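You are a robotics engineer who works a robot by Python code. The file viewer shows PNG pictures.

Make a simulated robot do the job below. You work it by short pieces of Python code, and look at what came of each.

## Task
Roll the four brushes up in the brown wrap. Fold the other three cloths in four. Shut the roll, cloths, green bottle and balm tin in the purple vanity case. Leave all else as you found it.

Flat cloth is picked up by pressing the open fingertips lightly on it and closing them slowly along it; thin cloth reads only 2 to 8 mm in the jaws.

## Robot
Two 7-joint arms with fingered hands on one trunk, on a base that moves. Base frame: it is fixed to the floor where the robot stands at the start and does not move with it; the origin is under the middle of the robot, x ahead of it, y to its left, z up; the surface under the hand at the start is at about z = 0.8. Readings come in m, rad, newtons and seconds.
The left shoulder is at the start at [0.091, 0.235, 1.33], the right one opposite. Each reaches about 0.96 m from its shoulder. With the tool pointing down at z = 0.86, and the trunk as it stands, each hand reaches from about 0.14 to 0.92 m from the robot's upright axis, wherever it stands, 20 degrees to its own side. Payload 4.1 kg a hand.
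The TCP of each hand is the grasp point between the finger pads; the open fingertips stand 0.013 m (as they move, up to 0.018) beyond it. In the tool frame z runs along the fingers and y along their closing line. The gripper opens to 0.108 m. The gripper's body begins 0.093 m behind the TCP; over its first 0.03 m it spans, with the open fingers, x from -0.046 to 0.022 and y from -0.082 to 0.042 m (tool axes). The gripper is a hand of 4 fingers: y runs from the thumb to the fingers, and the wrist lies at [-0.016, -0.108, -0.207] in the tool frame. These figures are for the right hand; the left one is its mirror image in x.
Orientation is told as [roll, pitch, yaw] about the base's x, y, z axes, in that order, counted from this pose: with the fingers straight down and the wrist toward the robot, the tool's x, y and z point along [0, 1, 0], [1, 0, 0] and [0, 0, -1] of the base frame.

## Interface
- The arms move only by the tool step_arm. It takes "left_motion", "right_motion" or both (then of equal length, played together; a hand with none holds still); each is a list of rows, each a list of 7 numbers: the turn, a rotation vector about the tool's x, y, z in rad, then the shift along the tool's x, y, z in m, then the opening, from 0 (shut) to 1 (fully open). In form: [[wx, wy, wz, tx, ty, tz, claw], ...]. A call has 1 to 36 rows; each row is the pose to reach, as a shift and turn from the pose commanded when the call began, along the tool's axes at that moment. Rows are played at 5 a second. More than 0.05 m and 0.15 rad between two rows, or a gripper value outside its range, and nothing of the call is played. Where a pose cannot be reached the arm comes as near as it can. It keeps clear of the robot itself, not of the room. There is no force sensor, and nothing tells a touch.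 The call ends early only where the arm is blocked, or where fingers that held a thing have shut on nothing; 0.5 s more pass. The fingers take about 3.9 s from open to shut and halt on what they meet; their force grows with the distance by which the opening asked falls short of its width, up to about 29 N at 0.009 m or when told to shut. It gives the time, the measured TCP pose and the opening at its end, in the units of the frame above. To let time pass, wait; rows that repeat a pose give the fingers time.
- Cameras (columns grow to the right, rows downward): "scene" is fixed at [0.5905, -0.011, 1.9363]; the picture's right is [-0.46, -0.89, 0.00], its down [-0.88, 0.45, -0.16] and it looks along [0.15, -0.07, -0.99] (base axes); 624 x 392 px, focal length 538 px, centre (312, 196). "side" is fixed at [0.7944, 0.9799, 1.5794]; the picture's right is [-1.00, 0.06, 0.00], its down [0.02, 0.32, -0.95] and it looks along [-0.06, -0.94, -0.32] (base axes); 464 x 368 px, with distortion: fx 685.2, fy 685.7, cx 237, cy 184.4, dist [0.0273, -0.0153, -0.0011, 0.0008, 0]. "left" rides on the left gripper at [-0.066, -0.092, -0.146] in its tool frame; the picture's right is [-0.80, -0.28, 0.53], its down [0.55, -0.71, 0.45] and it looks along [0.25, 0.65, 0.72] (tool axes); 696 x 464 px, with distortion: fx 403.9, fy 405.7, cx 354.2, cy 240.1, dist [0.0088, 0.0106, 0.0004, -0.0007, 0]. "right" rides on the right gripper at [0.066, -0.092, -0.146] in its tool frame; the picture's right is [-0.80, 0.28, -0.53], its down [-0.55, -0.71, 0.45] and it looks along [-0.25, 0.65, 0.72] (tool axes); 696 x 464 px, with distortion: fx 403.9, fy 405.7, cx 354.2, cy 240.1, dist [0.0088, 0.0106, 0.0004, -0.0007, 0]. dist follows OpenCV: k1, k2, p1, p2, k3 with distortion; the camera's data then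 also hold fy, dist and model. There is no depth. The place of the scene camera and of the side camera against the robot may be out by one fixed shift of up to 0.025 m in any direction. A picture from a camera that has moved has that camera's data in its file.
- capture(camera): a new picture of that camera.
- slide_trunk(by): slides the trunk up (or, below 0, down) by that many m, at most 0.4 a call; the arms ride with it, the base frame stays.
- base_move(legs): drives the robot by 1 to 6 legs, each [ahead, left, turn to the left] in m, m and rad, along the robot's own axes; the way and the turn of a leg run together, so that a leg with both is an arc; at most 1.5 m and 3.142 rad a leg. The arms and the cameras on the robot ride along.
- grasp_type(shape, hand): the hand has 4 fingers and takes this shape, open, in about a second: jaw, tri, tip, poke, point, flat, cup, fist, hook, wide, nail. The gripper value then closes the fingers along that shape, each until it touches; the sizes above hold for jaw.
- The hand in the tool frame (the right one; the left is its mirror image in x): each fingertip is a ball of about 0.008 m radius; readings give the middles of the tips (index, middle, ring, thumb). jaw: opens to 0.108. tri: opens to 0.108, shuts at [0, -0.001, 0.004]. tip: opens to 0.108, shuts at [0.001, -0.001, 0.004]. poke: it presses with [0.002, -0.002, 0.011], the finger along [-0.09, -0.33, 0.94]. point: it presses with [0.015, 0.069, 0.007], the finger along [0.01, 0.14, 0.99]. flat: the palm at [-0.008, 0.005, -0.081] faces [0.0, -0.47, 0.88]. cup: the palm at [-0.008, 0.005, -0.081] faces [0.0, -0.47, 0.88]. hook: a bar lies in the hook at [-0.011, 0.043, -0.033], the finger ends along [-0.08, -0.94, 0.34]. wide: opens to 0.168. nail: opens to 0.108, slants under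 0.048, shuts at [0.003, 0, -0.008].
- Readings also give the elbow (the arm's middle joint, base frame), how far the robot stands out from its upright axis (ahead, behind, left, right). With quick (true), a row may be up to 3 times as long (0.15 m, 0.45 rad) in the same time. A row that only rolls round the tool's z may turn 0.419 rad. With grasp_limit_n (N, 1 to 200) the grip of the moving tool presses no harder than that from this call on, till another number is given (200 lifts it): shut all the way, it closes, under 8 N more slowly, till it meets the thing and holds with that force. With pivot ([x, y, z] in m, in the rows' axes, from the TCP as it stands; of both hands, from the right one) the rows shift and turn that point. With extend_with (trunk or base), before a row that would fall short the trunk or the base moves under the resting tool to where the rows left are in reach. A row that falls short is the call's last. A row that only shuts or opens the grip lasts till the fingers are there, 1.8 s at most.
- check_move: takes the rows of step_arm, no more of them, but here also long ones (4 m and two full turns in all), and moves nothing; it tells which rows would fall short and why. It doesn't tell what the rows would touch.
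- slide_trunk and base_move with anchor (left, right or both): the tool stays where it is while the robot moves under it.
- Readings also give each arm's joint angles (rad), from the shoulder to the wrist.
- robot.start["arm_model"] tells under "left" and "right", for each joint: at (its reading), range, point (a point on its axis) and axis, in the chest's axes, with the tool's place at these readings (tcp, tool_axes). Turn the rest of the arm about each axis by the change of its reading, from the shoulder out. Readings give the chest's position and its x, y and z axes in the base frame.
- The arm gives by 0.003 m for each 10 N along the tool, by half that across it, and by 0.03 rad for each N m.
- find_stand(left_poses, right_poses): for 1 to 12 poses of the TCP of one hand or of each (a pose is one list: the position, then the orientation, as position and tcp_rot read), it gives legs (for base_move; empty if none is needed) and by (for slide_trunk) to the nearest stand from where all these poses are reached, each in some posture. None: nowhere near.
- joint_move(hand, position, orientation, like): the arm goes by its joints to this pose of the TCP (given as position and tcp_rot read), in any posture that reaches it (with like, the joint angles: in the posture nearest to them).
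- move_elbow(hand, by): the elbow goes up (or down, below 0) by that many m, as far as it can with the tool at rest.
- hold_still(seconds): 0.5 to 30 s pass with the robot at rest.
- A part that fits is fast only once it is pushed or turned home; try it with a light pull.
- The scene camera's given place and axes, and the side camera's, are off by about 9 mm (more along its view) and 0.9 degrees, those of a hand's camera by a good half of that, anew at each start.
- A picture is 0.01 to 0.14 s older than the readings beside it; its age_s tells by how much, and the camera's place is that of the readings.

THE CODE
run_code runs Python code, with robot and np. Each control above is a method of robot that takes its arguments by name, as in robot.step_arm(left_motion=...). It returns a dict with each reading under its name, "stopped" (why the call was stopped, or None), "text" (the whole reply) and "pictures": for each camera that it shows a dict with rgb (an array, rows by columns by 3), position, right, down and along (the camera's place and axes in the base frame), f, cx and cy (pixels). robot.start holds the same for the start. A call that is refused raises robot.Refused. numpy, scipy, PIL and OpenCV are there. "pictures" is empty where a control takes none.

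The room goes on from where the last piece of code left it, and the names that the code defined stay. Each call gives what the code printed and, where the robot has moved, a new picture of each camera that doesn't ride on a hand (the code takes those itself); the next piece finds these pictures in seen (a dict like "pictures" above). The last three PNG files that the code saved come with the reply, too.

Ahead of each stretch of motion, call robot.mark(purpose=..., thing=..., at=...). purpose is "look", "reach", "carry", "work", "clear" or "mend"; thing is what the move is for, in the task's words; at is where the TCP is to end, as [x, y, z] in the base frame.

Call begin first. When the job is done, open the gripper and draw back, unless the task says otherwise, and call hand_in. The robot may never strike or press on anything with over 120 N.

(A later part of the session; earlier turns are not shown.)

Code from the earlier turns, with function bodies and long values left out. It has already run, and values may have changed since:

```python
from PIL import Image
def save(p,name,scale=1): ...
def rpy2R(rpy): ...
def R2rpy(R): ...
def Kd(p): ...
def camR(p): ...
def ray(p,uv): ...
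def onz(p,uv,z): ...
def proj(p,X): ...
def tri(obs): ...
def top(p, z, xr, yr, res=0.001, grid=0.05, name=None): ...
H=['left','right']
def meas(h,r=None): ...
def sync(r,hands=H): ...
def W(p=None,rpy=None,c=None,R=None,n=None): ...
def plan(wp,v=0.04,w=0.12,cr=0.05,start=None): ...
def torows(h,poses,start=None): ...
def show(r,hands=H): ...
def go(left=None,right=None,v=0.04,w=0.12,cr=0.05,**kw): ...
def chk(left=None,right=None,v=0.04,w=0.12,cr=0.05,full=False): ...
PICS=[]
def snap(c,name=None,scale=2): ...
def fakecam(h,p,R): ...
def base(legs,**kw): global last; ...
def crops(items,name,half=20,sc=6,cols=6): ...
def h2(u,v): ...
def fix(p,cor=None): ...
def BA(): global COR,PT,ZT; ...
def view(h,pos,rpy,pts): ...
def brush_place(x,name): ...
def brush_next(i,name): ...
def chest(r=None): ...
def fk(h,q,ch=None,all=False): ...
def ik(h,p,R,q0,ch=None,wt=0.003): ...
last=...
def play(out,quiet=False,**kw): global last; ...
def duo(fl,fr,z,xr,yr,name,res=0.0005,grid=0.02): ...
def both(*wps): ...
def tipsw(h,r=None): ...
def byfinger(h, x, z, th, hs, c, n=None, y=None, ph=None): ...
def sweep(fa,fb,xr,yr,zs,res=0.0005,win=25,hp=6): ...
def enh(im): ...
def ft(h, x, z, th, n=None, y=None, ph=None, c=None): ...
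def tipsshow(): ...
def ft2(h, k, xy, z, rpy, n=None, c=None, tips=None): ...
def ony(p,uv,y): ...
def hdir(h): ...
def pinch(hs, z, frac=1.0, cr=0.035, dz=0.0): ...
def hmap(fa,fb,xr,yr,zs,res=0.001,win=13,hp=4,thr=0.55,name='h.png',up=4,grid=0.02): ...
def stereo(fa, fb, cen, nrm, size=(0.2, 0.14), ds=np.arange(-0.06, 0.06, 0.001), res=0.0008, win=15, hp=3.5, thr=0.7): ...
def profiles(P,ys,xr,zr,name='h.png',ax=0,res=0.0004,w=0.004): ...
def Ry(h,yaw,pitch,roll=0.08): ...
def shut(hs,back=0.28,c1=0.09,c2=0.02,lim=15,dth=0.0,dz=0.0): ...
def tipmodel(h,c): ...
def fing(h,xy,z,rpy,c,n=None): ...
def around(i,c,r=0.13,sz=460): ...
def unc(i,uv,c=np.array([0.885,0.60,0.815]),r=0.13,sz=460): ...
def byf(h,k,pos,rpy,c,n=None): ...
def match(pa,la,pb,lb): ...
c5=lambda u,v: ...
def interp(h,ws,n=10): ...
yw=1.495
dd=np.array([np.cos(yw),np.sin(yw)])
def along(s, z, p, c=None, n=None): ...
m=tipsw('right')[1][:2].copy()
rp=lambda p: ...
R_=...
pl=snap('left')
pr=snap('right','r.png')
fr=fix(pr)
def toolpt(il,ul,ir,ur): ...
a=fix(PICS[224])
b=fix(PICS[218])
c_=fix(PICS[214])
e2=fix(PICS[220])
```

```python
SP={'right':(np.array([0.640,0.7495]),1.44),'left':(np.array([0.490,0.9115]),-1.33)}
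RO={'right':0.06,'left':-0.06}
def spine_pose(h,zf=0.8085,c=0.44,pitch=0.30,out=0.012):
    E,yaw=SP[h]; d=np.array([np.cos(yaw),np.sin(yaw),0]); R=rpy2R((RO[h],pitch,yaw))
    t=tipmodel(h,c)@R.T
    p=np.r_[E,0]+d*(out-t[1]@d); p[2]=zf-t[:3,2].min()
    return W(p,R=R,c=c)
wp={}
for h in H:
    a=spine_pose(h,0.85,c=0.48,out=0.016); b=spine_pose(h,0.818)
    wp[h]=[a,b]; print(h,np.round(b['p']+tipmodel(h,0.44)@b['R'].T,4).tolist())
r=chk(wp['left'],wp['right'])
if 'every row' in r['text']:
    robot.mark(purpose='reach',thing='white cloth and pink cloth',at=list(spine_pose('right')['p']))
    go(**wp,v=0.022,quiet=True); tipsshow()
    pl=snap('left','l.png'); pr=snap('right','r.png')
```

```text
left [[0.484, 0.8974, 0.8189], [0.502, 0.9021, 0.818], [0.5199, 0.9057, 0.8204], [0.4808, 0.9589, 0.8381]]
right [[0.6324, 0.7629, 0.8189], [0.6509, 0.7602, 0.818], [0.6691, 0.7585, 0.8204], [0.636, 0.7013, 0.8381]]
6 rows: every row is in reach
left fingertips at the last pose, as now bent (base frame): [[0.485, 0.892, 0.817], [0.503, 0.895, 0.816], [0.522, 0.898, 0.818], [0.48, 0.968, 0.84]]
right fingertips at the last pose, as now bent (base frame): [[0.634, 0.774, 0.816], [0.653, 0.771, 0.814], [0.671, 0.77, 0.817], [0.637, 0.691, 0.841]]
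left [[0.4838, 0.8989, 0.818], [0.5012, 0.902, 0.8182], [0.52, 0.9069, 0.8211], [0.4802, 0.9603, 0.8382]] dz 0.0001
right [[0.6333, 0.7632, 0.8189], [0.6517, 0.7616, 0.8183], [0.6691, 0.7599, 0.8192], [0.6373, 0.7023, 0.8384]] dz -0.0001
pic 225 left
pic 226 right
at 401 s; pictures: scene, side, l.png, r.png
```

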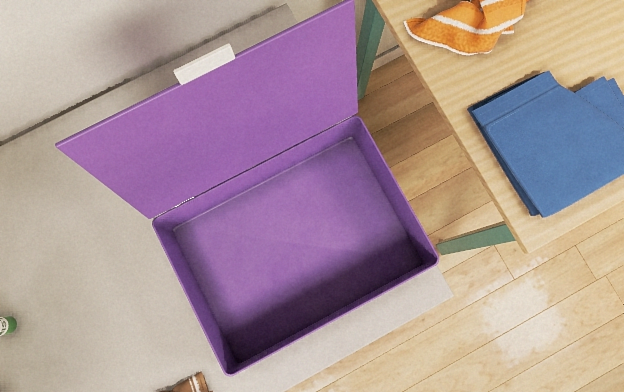

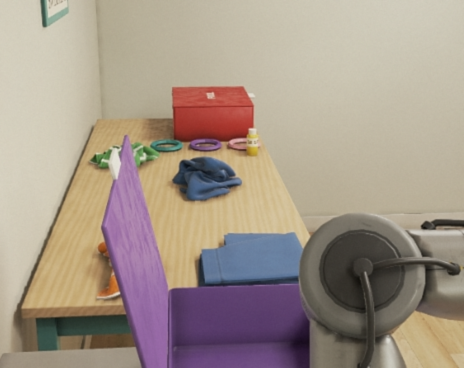

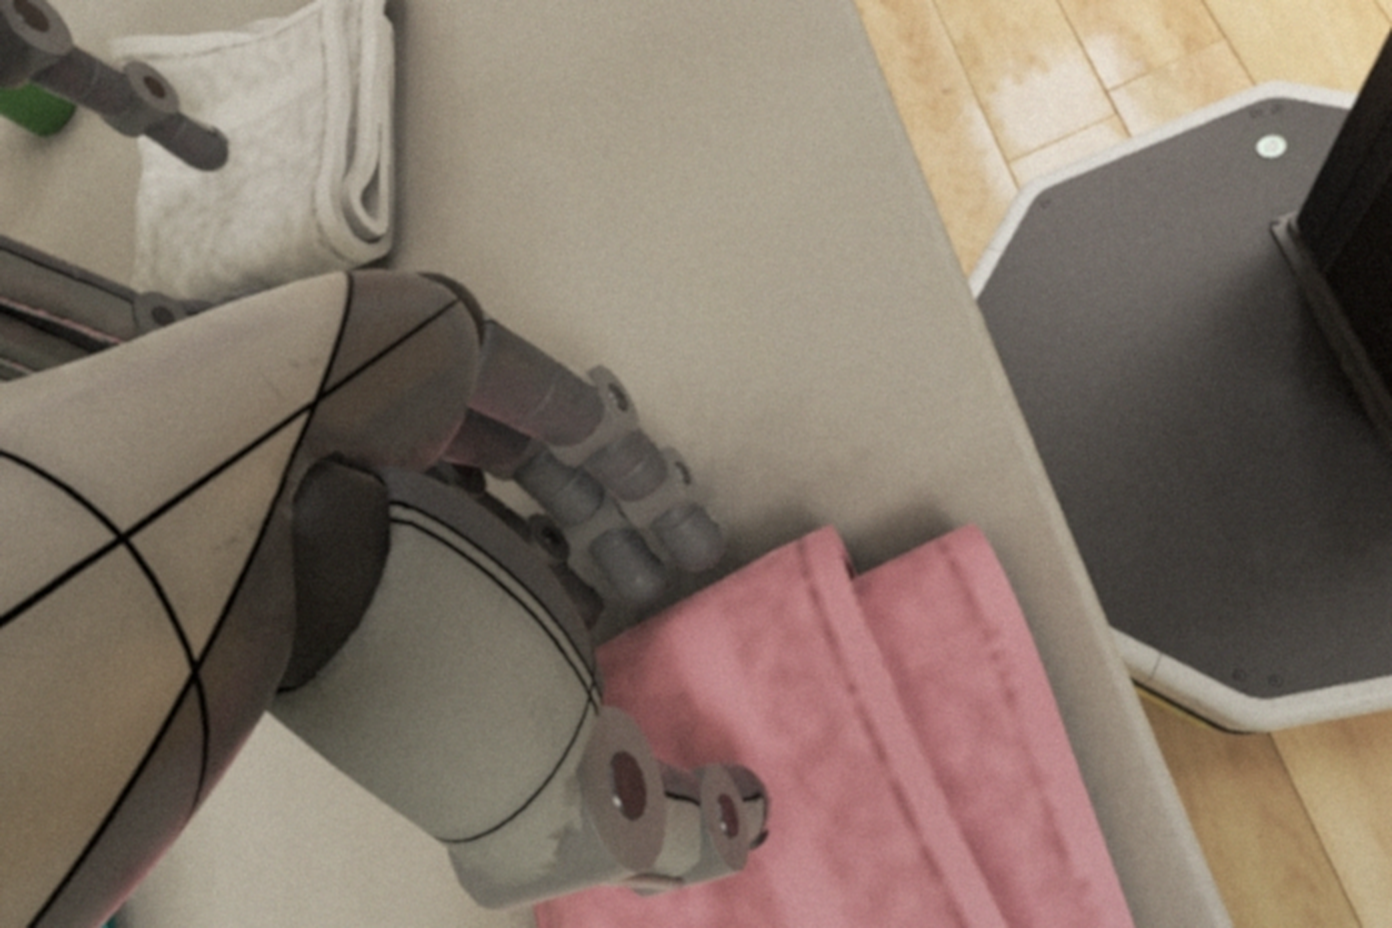

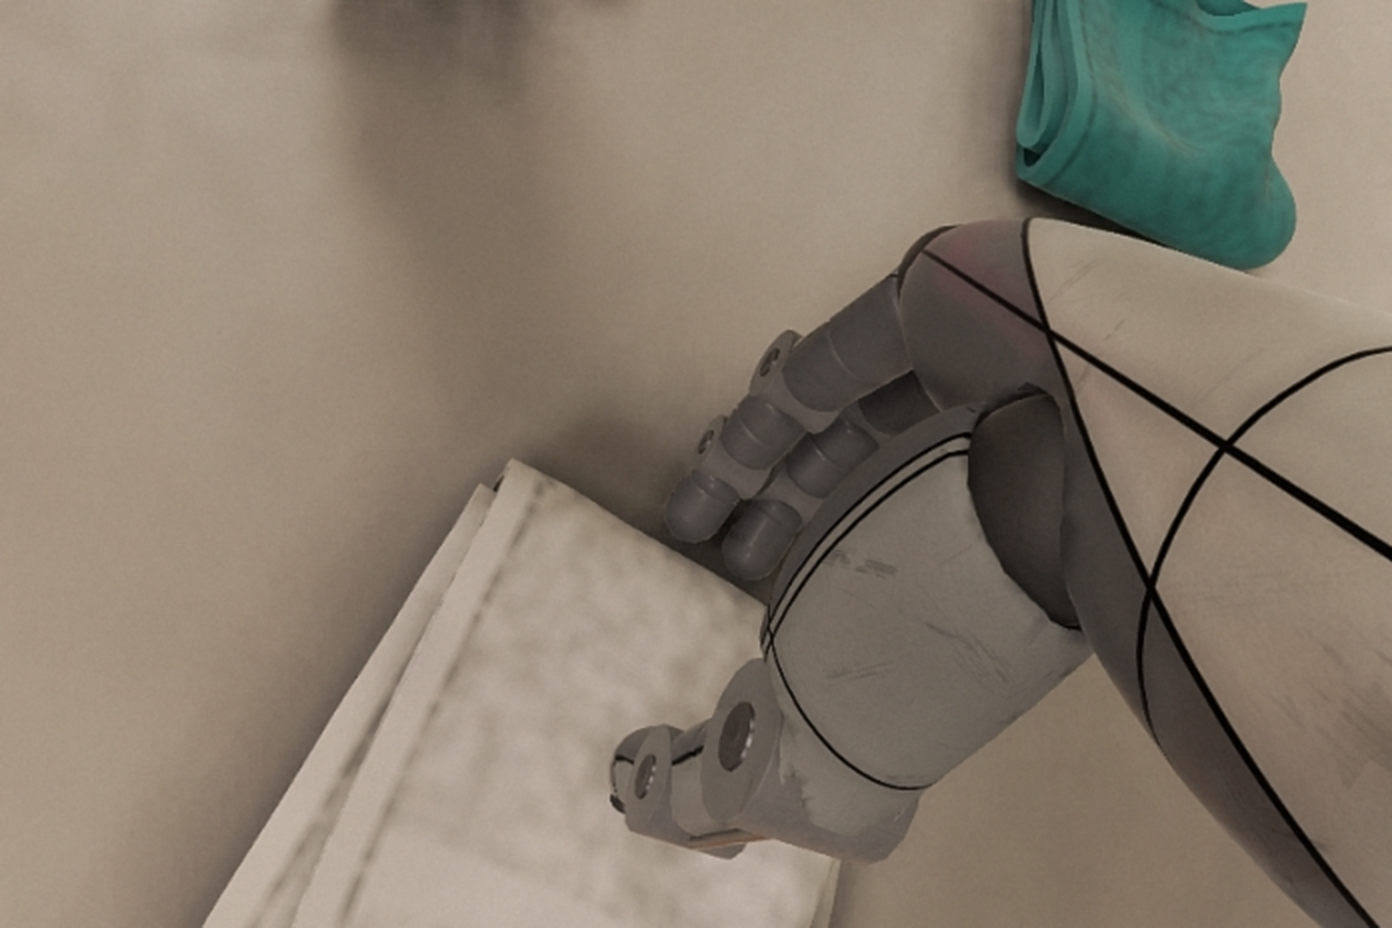

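```python
def spine_close(h,zt=0.8255,zf=0.8083,inside=0.049):
    E,yaw=SP[h]; d=np.array([np.cos(yaw),np.sin(yaw),0]); out=[]
    for c in (0.44,0.32,0.22,0.15):
        pitch=np.arcsin((zt-zf-0.001)/(2*(0.008+0.054*c))); R=rpy2R((RO[h],pitch,yaw)); t=tipmodel(h,c)@R.T
        p=np.r_[E,0]+d*(-inside-t[3]@d); p[2]=zf-t[:3,2].min(); out.append(W(p,R=R,c=c))
    out[0]['n']=3
    out.append(W(out[-1]['p']+[0,0,0.003],c=0.0,n=4))
    return out
wp={h:spine_close(h) for h in H}
for w in wp['right'][:4]: print(np.round(w['p']+tipmodel('right',w['c'])@w['R'].T,4).tolist())
go(**wp,v=0.008,w=0.06,cr=0.035,quiet=True,grasp_limit_n=15); tipsshow(); print(last['left_width'],last['right_width'])
pl=snap('left','l.png'); pr=snap('right','r.png')
```

```text
[[0.6324, 0.7629, 0.8092], [0.6509, 0.7602, 0.8083], [0.669, 0.7585, 0.8107], [0.6359, 0.7006, 0.8259]]
[[0.6307, 0.7494, 0.8092], [0.6492, 0.7467, 0.8083], [0.6673, 0.7451, 0.8107], [0.635, 0.7007, 0.8259]]
[[0.6292, 0.7379, 0.8091], [0.6476, 0.7351, 0.8083], [0.6658, 0.7337, 0.8106], [0.6342, 0.7008, 0.8259]]
[[0.628, 0.7294, 0.8091], [0.6465, 0.7265, 0.8083], [0.6647, 0.7254, 0.8105], [0.6336, 0.7009, 0.8259]]
left [[0.4757, 0.9342, 0.8136], [0.4936, 0.9378, 0.8121], [0.511, 0.9436, 0.8151], [0.4776, 0.9537, 0.8275]] dz -0.0004
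right [[0.6282, 0.7274, 0.8139], [0.6464, 0.7257, 0.8128], [0.6634, 0.7205, 0.8168], [0.6333, 0.7085, 0.8276]] dz 0.0005
0.0144 0.0133
pic 227 left
pic 228 right
at 406 s; pictures: scene, side, l.png, r.png
```

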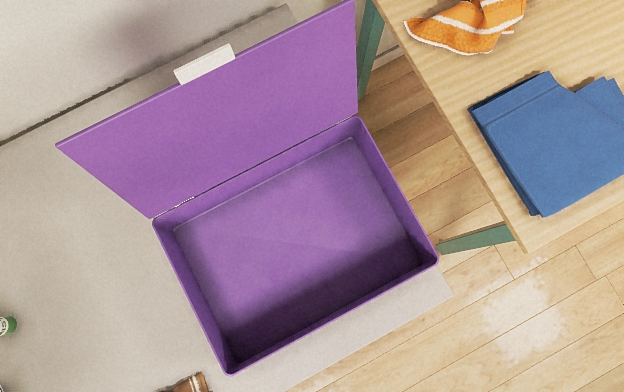

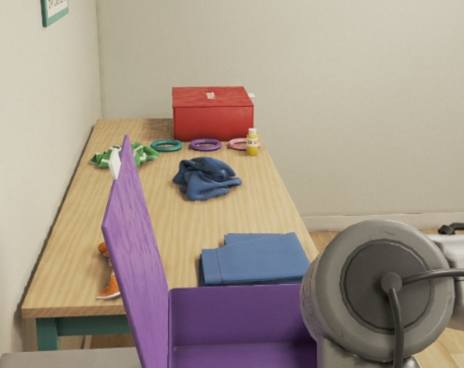

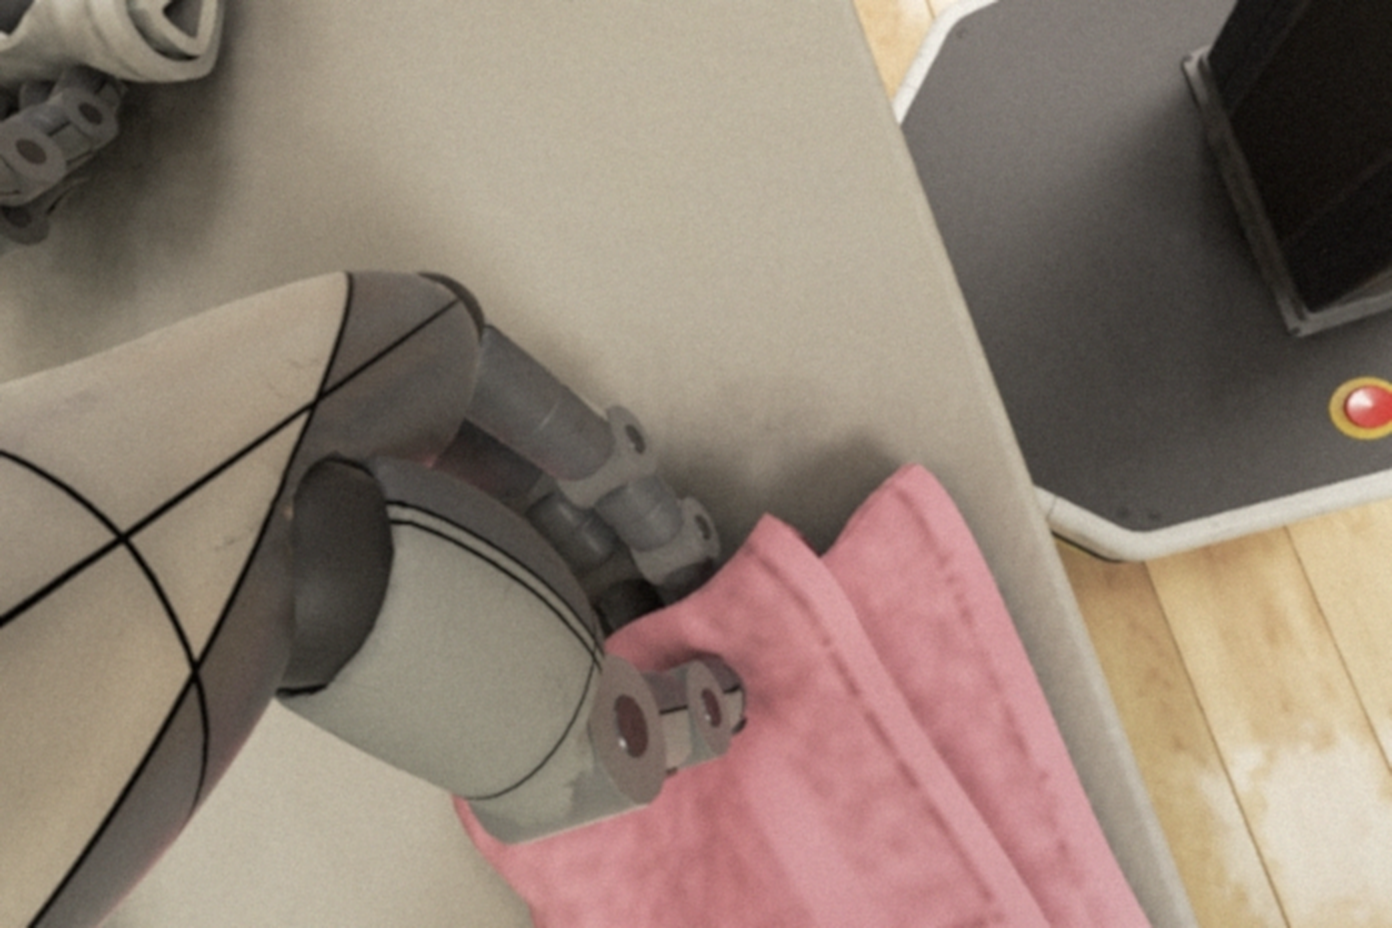

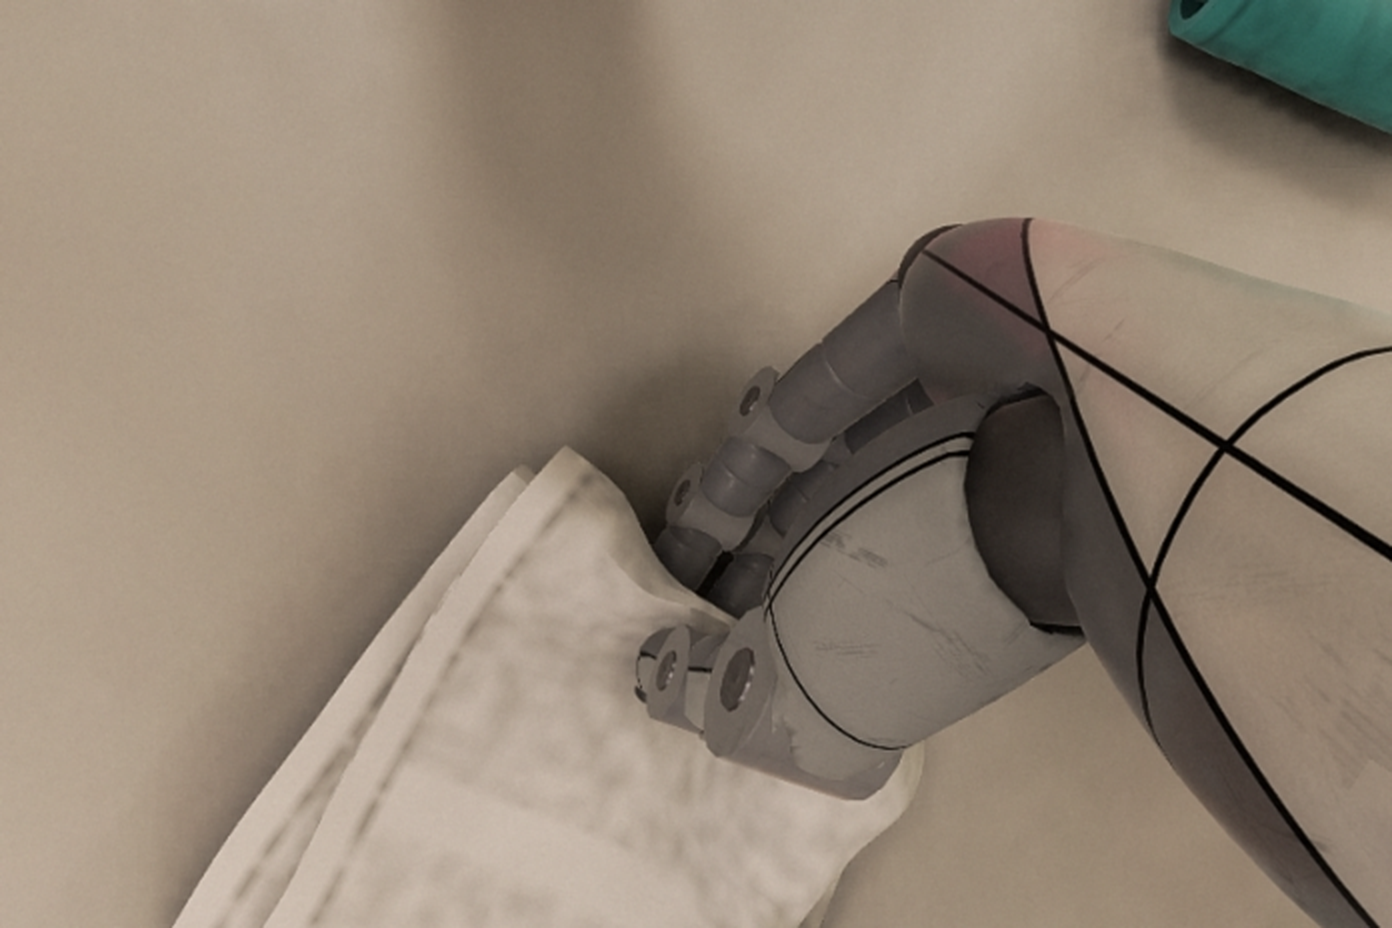

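```python
L_=[W((0.482,0.955,0.85),(-0.06,0.5,-1.36)),W((0.50,0.985,0.90),(-0.06,0.45,-1.42)),W((0.59,0.97,0.97),(-0.06,0.38,-1.5))]
R_=[W((0.634,0.708,0.85),(0.06,0.5,1.46)),W((0.635,0.675,0.90),(0.06,0.45,1.5)),W((0.655,0.635,0.97),(0.06,0.38,1.55))]
L2=L_+[W((0.72,0.92,1.07),(-0.06,0.3,-1.57))]; R2=R_+[W((0.72,0.58,1.07),(0.06,0.3,1.57))]
r=chk(L2,R2)
if 'every row' in r['text']:
    robot.mark(purpose='carry',thing='white cloth and pink cloth',at=[0.752,-0.125,0.83])
    go(left=L_,right=R_,v=0.02,quiet=True); print(last['left_width'],last['right_width'])
    pl=snap('left','l.png'); pr=snap('right','r.png')
```

```text
11 rows: every row is in reach
left fingertips at the last pose, as now bent (base frame): [[0.711, 0.911, 1.063], [0.729, 0.909, 1.062], [0.747, 0.912, 1.064], [0.718, 0.931, 1.072]]
right fingertips at the last pose, as now bent (base frame): [[0.711, 0.593, 1.063], [0.729, 0.592, 1.062], [0.747, 0.59, 1.065], [0.719, 0.572, 1.073]]
0.0137 0.0095
pic 229 left
pic 230 right
at 410 s; pictures: scene, side, l.png, r.png
```

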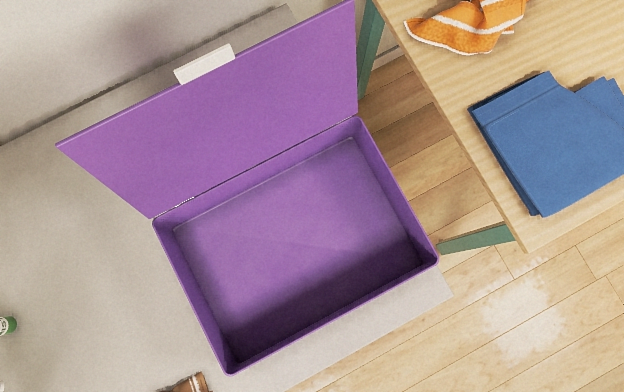

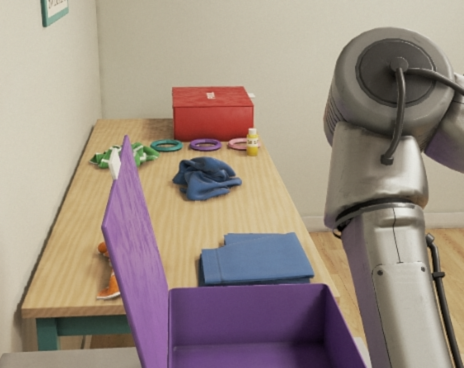

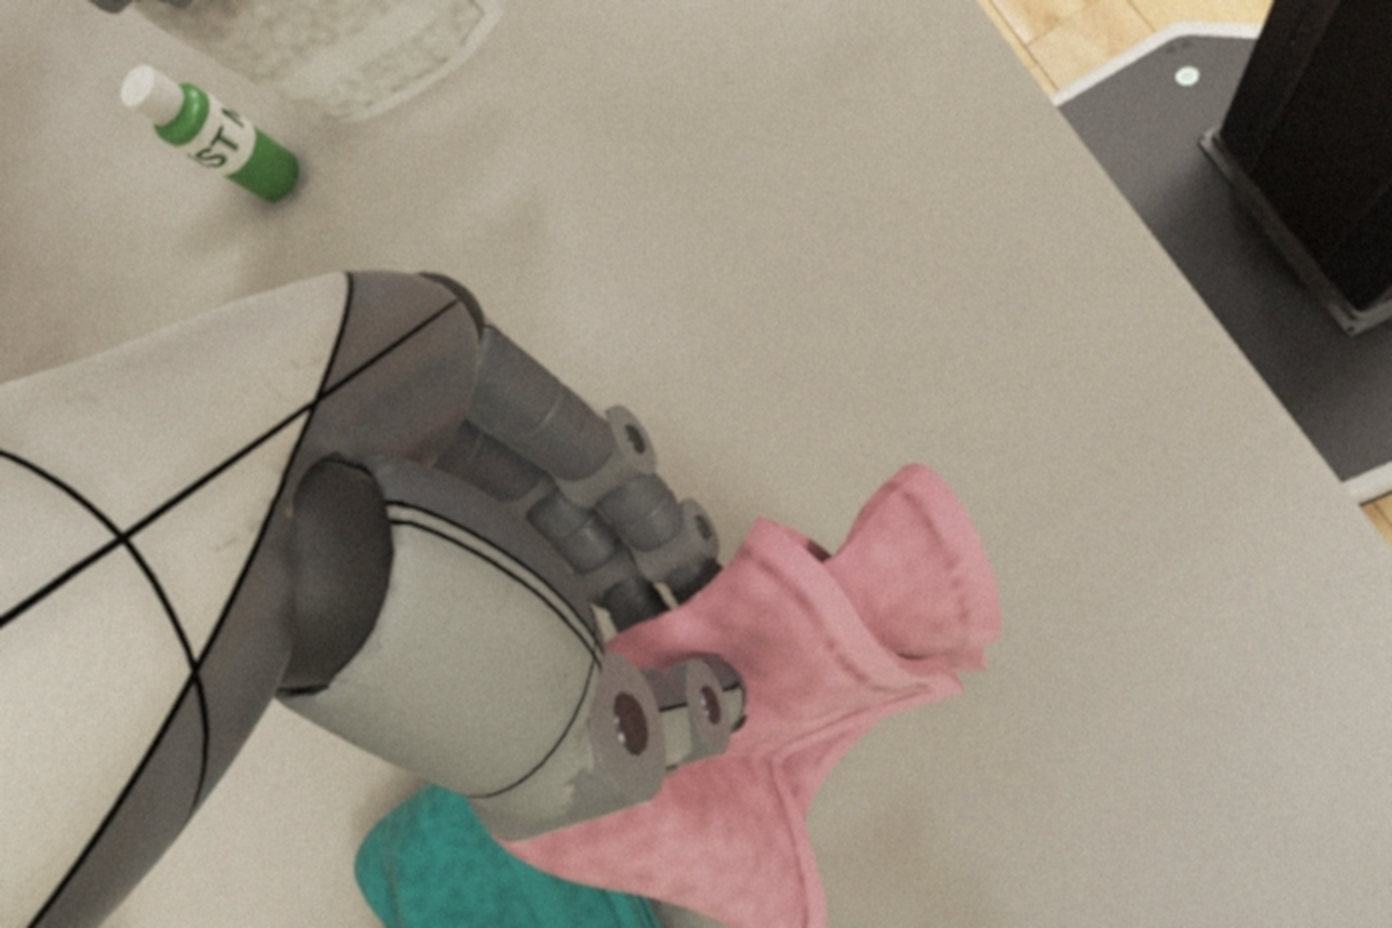

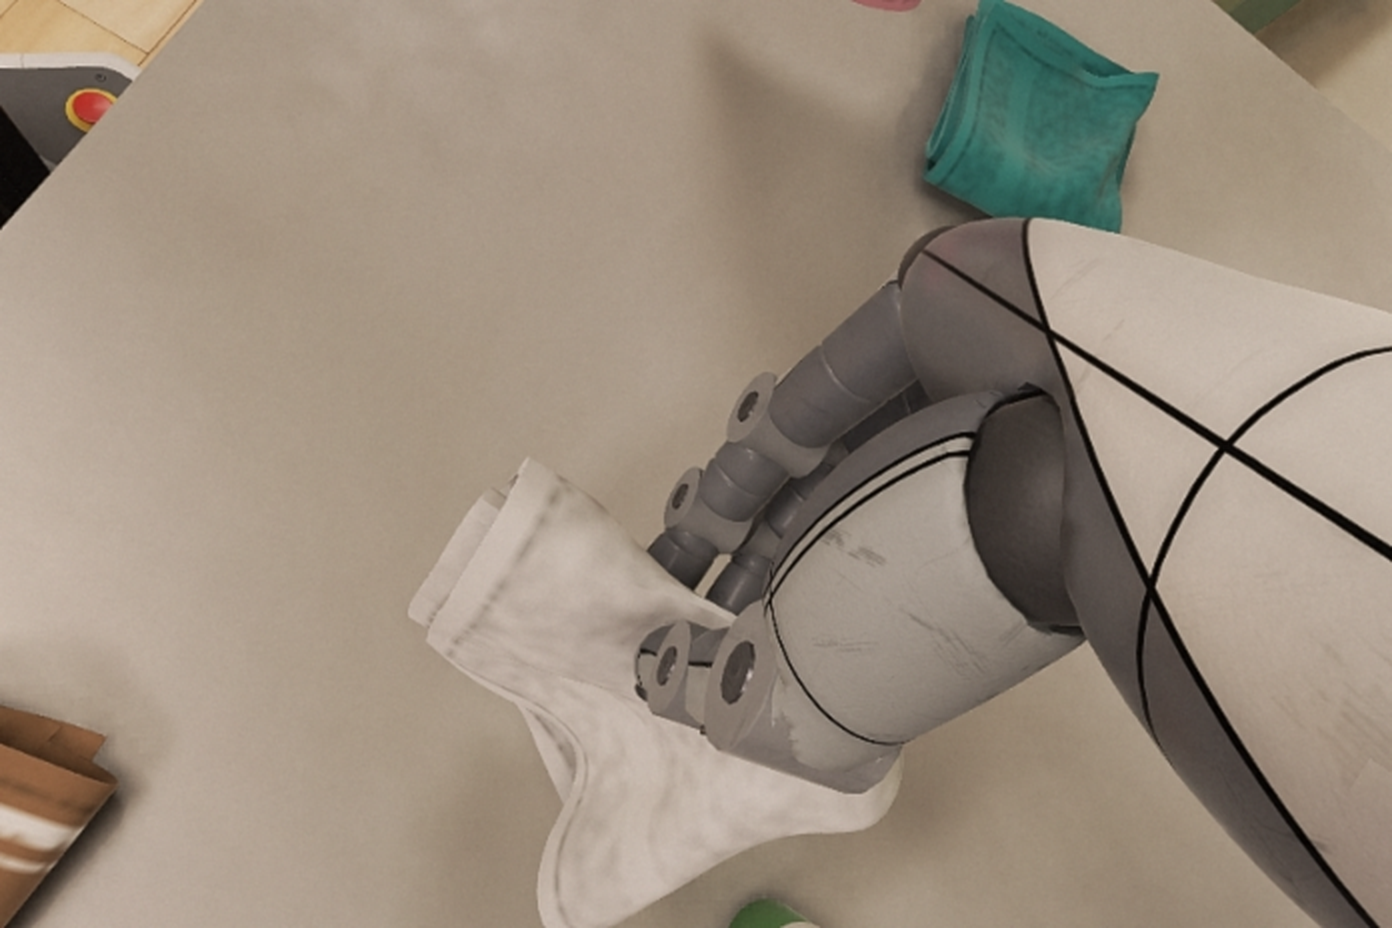

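```python
go(left=[L2[-1]],right=[R2[-1]],v=0.03,quiet=True); print(last['left_width'],last['right_width'],last['stands out'],last['right_elbow'],last['robot x, y, heading'])
r=base([[-0.095,-0.76,-0.006]]); print(last['robot x, y, heading'],last['left_width'],last['right_width'])
pl=snap('left','l.png'); pr=snap('right','r.png')
```

```text
0.0137 0.0091 [0.63, 0.29, 0.54, 0.5] [0.564, 0.308, 1.482] [0.1713, 0.7302, 0.006]
left p [0.6285 0.1484 1.0699] rpy [-0.063, 0.302, -1.572] w 0.0137 | err [0. 0. 0.] 0.000 elbow [0.454, 0.412, 1.473] q [1.82, 1.089, -1.929, 2.04, 2.025, -0.771, -0.538]
right p [ 0.6272 -0.1918  1.0699] rpy [0.058, 0.3, 1.565] w 0.0084 | err [0. 0. 0.] 0.000 elbow [0.47, -0.4661, 1.482] q [1.861, 1.009, -1.955, 2.046, 2.011, -0.714, -0.45]
t 419.5 stopped None base [0.0789, -0.0401, 0.001] chest [0.0849, -0.0405, 1.3138]
[0.0789, -0.0401, 0.001] 0.0137 0.0084
pic 231 left
pic 232 right
at 420 s; pictures: scene, side, l.png, r.png
```

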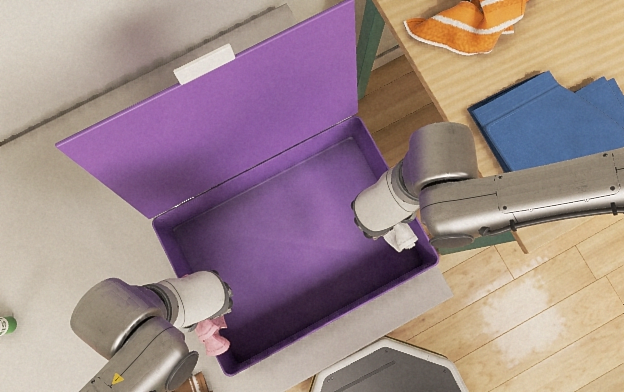

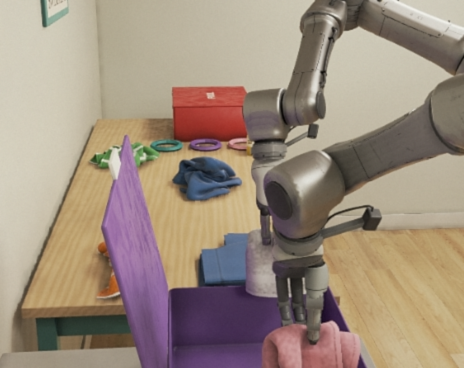

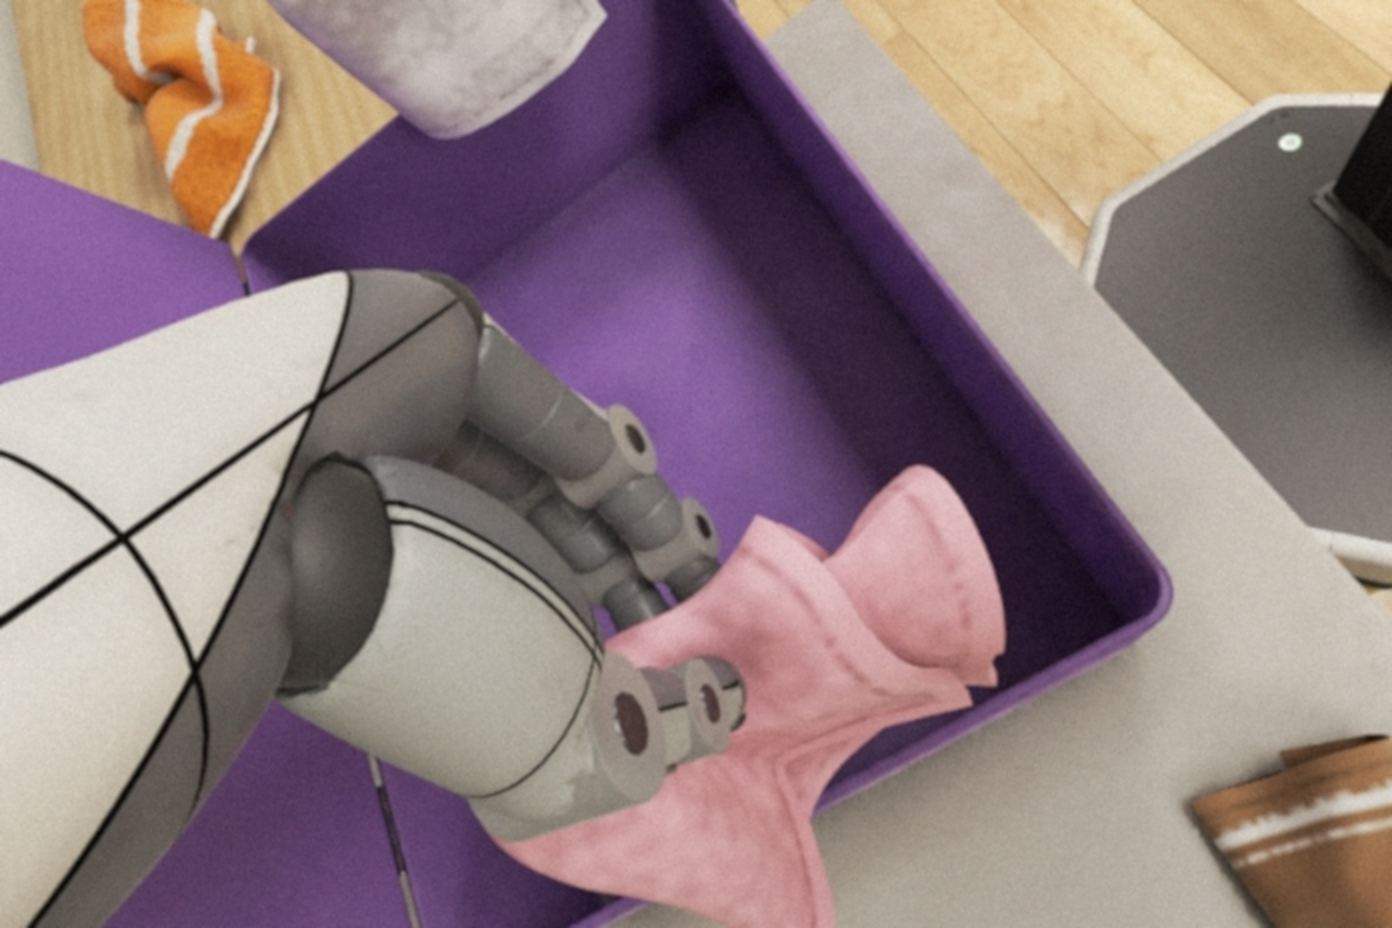

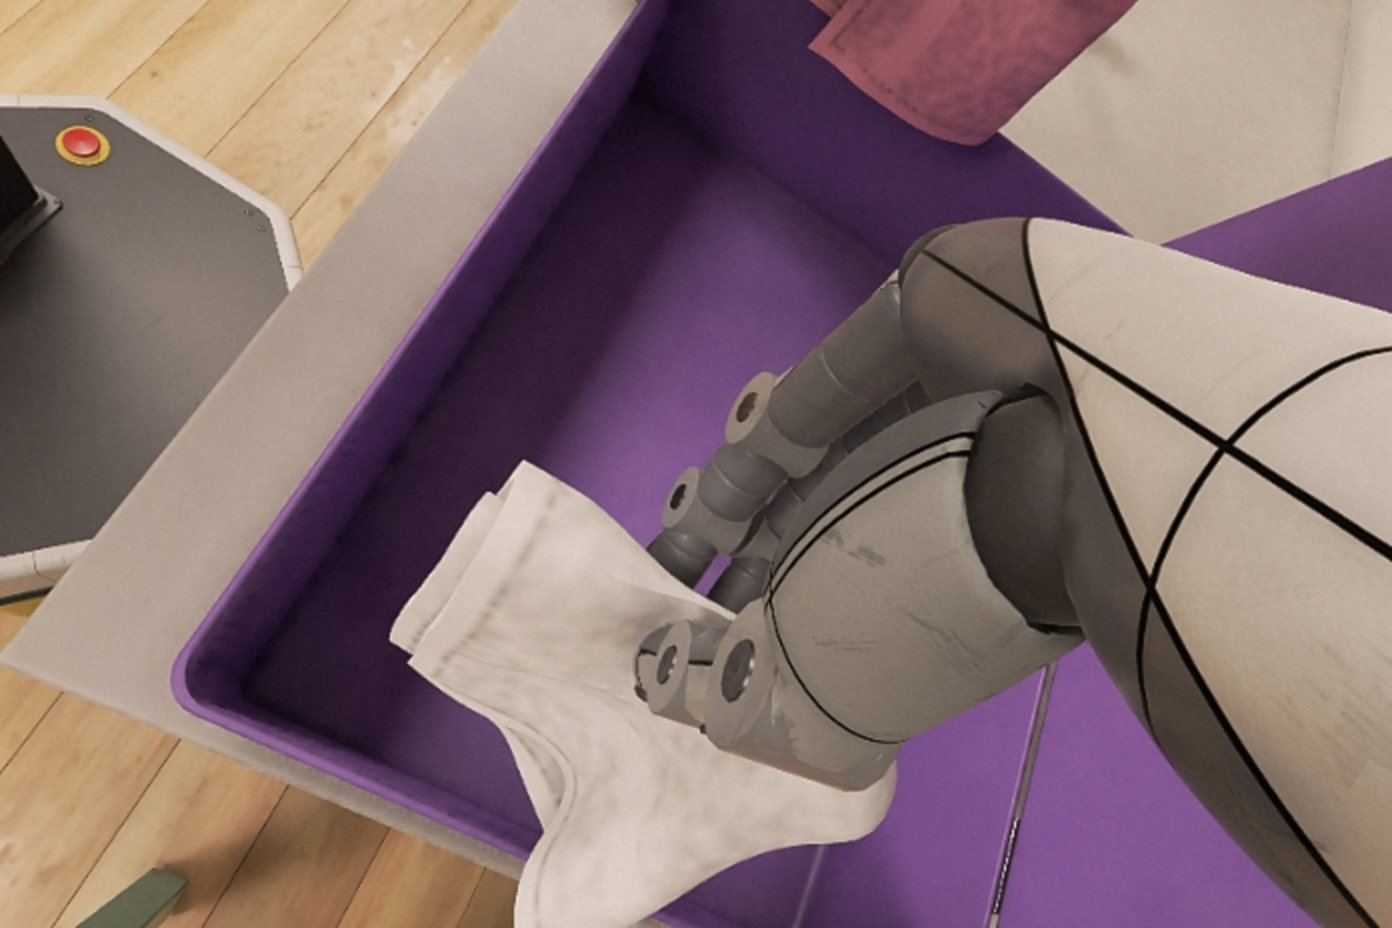

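```python
fl=fix(pl); fr=fix(pr)
print('floor NR',tri([(fl,h2(738,88)),(fr,h2(245,692))]))
print('floor NL',onz(fr,h2(640,95),0.805))
for nm,p,uv in [('rim NL out',fl,(1172,597)),('rim near in',fl,(960,350)),('rim near in',fl,(780,115)),('rim left in',fl,(1000,700)),('rim left in',fl,(620,905)),('rim FR',fl,(243,250)),('hinge',fl,(378,775)),('hinge',fl,(412,920)),('rim right',fl,(330,170)),
                ('rim NR out',fr,(174,690)),('rim right in',fr,(400,785)),('rim right in',fr,(700,915)),('rim near in',fr,(400,370)),('rim near in',fr,(600,90)),('hinge',fr,(1048,670)),('hinge',fr,(998,915)),('rim left',fr,(1080,195))]:
    print(nm,[onz(p,h2(*uv),z).round(3).tolist() for z in (0.93,0.94,0.95)])
print('floor far',onz(fr,h2(820,855),0.805),onz(fr,h2(800,920),0.805),'floor right',onz(fl,h2(480,275),0.805),'floor left',onz(fr,h2(880,260),0.805))
print('white bottom near',tri([(fl,h2(606,15)),(fr,h2(392,638))])); print('white bottom far',tri([(fl,h2(440,137)),(fr,h2(530,925))]))
print('pink bottom near',tri([(fr,h2(810,47)),(fl,h2(970,703))]));print('pink bottom far',tri([(fr,h2(975,143)),(fl,h2(830,925))]))
```

```text
floor NR (array([ 0.5257, -0.2528,  0.8   ]), [9.892239279533955e-05, 9.892239279548779e-05])
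floor NL [0.5183 0.1741 0.805 ]
rim NL out [[0.513, 0.176, 0.93], [0.515, 0.177, 0.94], [0.516, 0.177, 0.95]]
rim near in [[0.523, 0.059, 0.93], [0.524, 0.063, 0.94], [0.526, 0.067, 0.95]]
rim near in [[0.529, -0.093, 0.93], [0.53, -0.084, 0.94], [0.531, -0.075, 0.95]]
rim left in [[0.579, 0.181, 0.93], [0.579, 0.181, 0.94], [0.579, 0.181, 0.95]]
rim left in [[0.746, 0.185, 0.93], [0.74, 0.185, 0.94], [0.734, 0.185, 0.95]]
rim FR [[0.845, -0.257, 0.93], [0.836, -0.243, 0.94], [0.827, -0.228, 0.95]]
hinge [[0.841, 0.089, 0.93], [0.833, 0.092, 0.94], [0.824, 0.095, 0.95]]
hinge [[0.842, 0.152, 0.93], [0.833, 0.154, 0.94], [0.824, 0.155, 0.95]]
rim right [[0.768, -0.265, 0.93], [0.761, -0.25, 0.94], [0.755, -0.236, 0.95]]
rim NR out [[0.522, -0.257, 0.93], [0.523, -0.256, 0.94], [0.525, -0.256, 0.95]]
rim right in [[0.598, -0.254, 0.93], [0.597, -0.253, 0.94], [0.597, -0.253, 0.95]]
rim right in [[0.719, -0.25, 0.93], [0.714, -0.249, 0.94], [0.709, -0.249, 0.95]]
rim near in [[0.519, -0.126, 0.93], [0.521, -0.13, 0.94], [0.523, -0.133, 0.95]]
rim near in [[0.518, 0.044, 0.93], [0.52, 0.035, 0.94], [0.522, 0.026, 0.95]]
hinge [[0.843, -0.087, 0.93], [0.834, -0.092, 0.94], [0.826, -0.096, 0.95]]
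hinge [[0.849, -0.199, 0.93], [0.84, -0.2, 0.94], [0.831, -0.201, 0.95]]
rim left [[0.779, 0.198, 0.93], [0.772, 0.184, 0.94], [0.766, 0.17, 0.95]]
floor far [ 0.8322 -0.2003  0.805 ] [ 0.8335 -0.2348  0.805 ] floor right [ 0.7555 -0.2491  0.805 ] floor left [0.7203 0.1822 0.805 ]
white bottom near (array([ 0.5724, -0.2137,  0.9361]), [0.0022723335435788764, 0.002272333543578915])
white bottom far (array([ 0.6905, -0.279 ,  0.8881]), [0.01746891519733073, 0.01746891519733078])
pink bottom near (array([0.5917, 0.1763, 0.9121]), [0.0014539176316499586, 0.00145391763165003])
pink bottom far (array([0.701 , 0.2243, 0.8897]), [0.01640589692377839, 0.016405896923778533])
at 420 s; pictures: none, as the robot has not moved
```

```python
def lay(h,x,y0,zs=0.805,run=0.078):
    s=1 if h=='right' else -1
    rp=lambda p:(RO[h],p,s*1.57)
    return [W((x,y0+s*0.004,zs+0.20),rp(0.38)),W((x,y0,zs+0.125),rp(0.45)),W((x,y0+s*run*0.33,zs+0.082),rp(0.5)),W((x,y0+s*run*0.82,zs+0.04),rp(0.54)),W((x,y0+s*run,zs+0.023),rp(0.55))]
R_=[W((0.71,-0.18,1.055),(0.06,0.33,1.57))]+lay('right',0.752,-0.186)
r=chk(None,R_)
if 'every row' in r['text']:
    robot.mark(purpose='carry',thing='white cloth',at=list(R_[-1]['p']))
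    go(right=R_[:3],v=0.025,quiet=True); print(last['right_width'])
    pl=snap('left','l.png'); pr=snap('right','r.png')
```

```text
11 rows: every row is in reach
right fingertips at the last pose, as now bent (base frame): [[0.743, -0.099, 0.818], [0.762, -0.099, 0.817], [0.78, -0.102, 0.822], [0.751, -0.116, 0.832]]
0.008
pic 233 left
pic 234 right
at 425 s; pictures: scene, side, l.png, r.png
```

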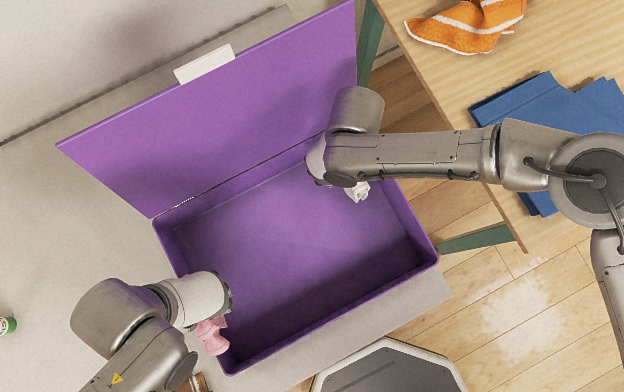

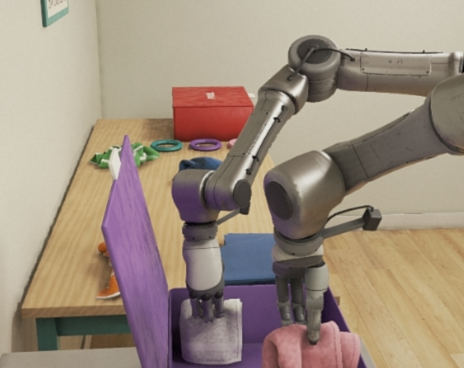

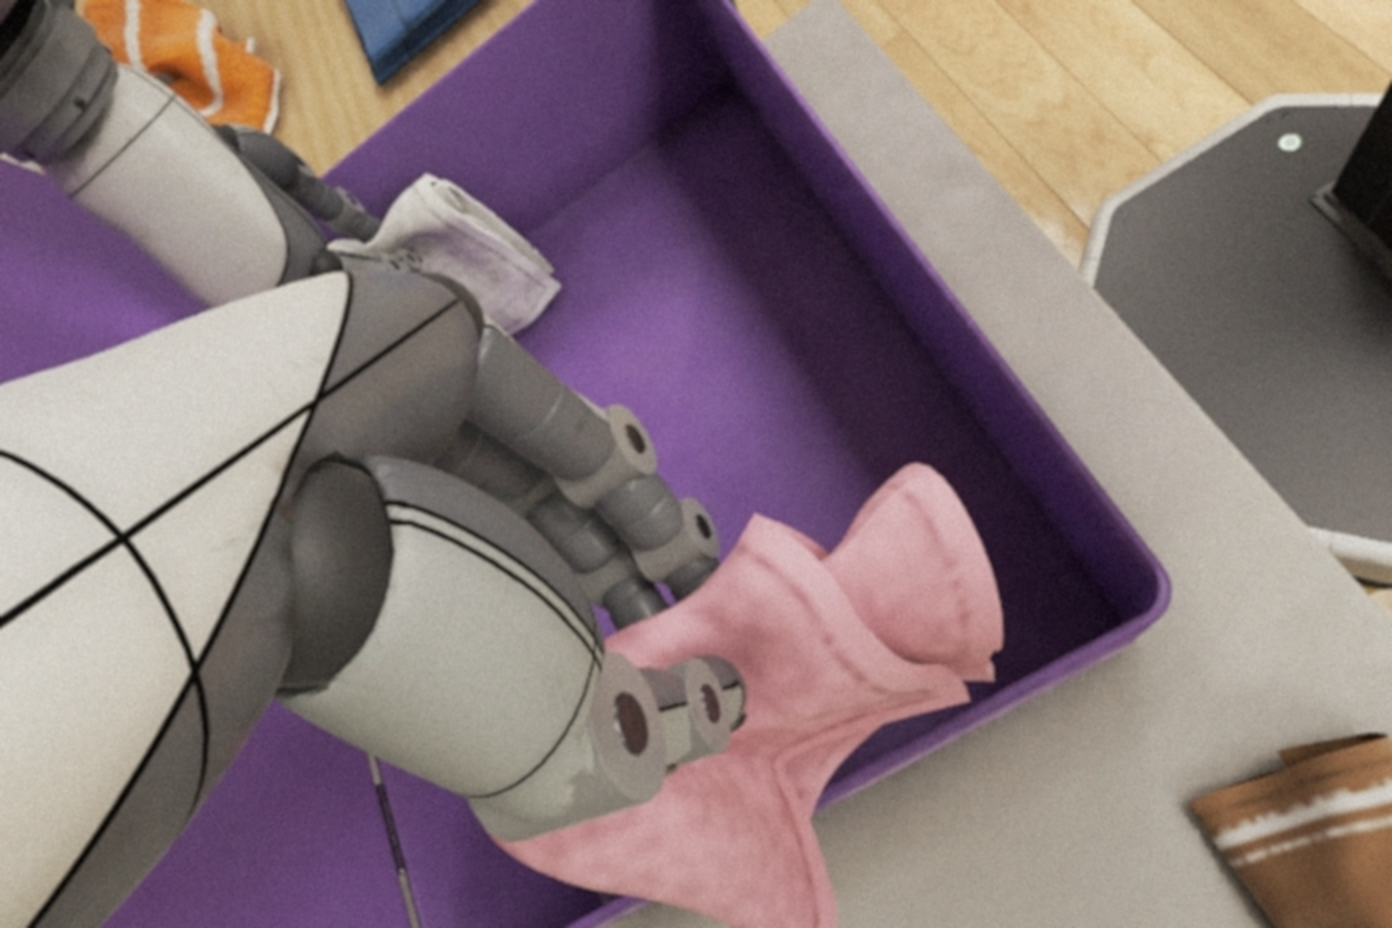

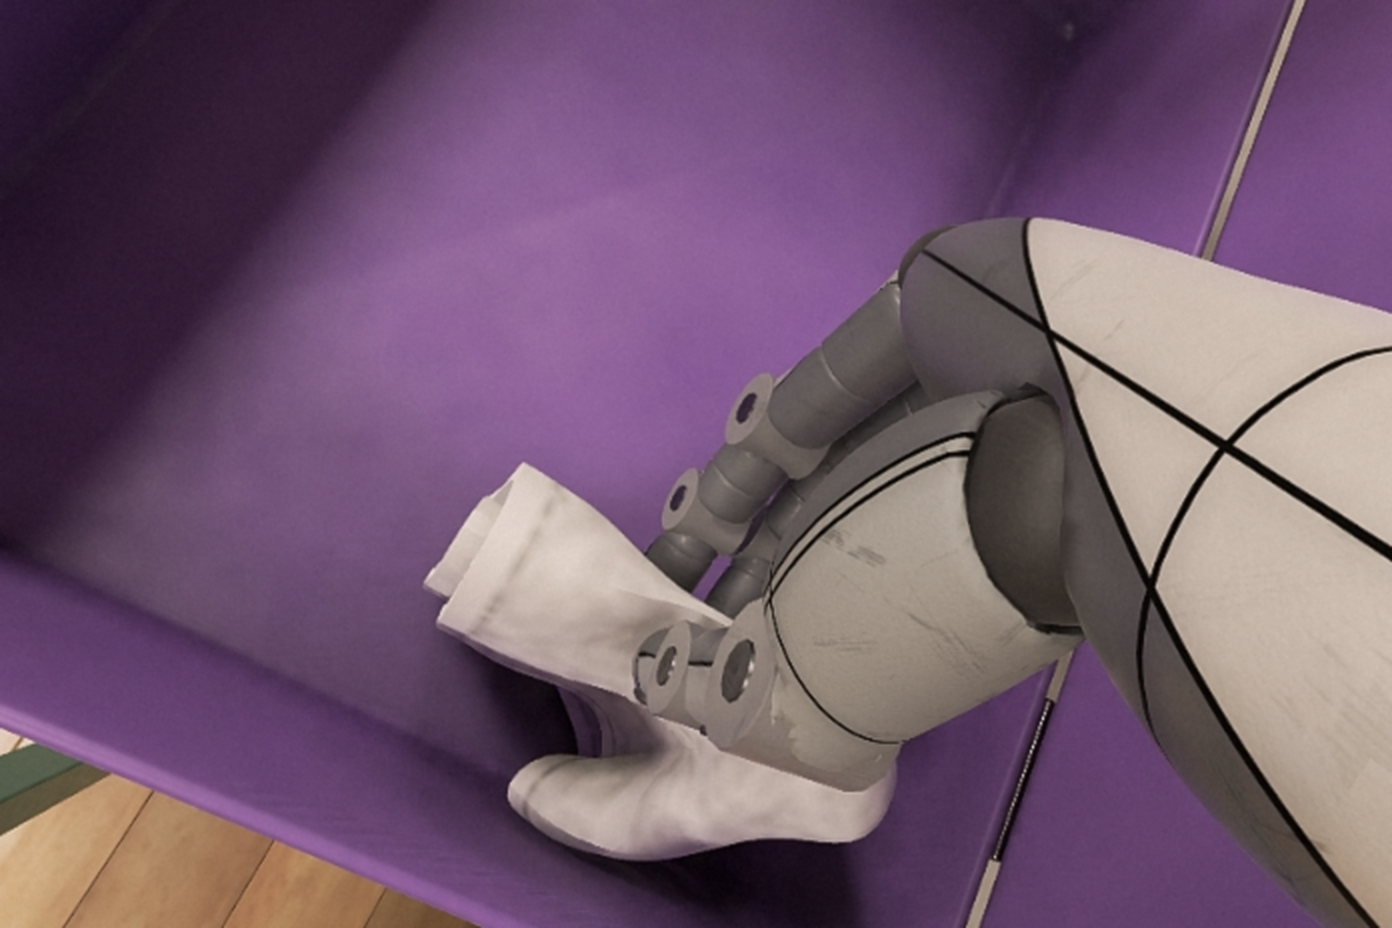

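```python
rp=lambda p:(0.06,p,1.57)
R_=[W((0.752,-0.168,0.908),rp(0.5)),W((0.752,-0.135,0.872),rp(0.54)),W((0.752,-0.110,0.843),rp(0.55)),W((0.752,-0.102,0.827),rp(0.55))]
go(right=R_,v=0.014,quiet=True); tipsshow(); print(last['right_width'])
pl=snap('left'); pr=snap('right','r.png'); ps=snap('side','s.png')
```

```text
left [[0.6201, 0.1382, 1.0629], [0.638, 0.1374, 1.0613], [0.6558, 0.1395, 1.064], [0.6268, 0.1587, 1.0719]] dz 0.0001
right [[0.7434, -0.093, 0.8204], [0.7629, -0.093, 0.8189], [0.7798, -0.0956, 0.8223], [0.7507, -0.1101, 0.8329]] dz 0.0021
0.0076
pic 235 left
pic 236 right
pic 237 side
at 429 s; pictures: scene, side, r.png, s.png
```

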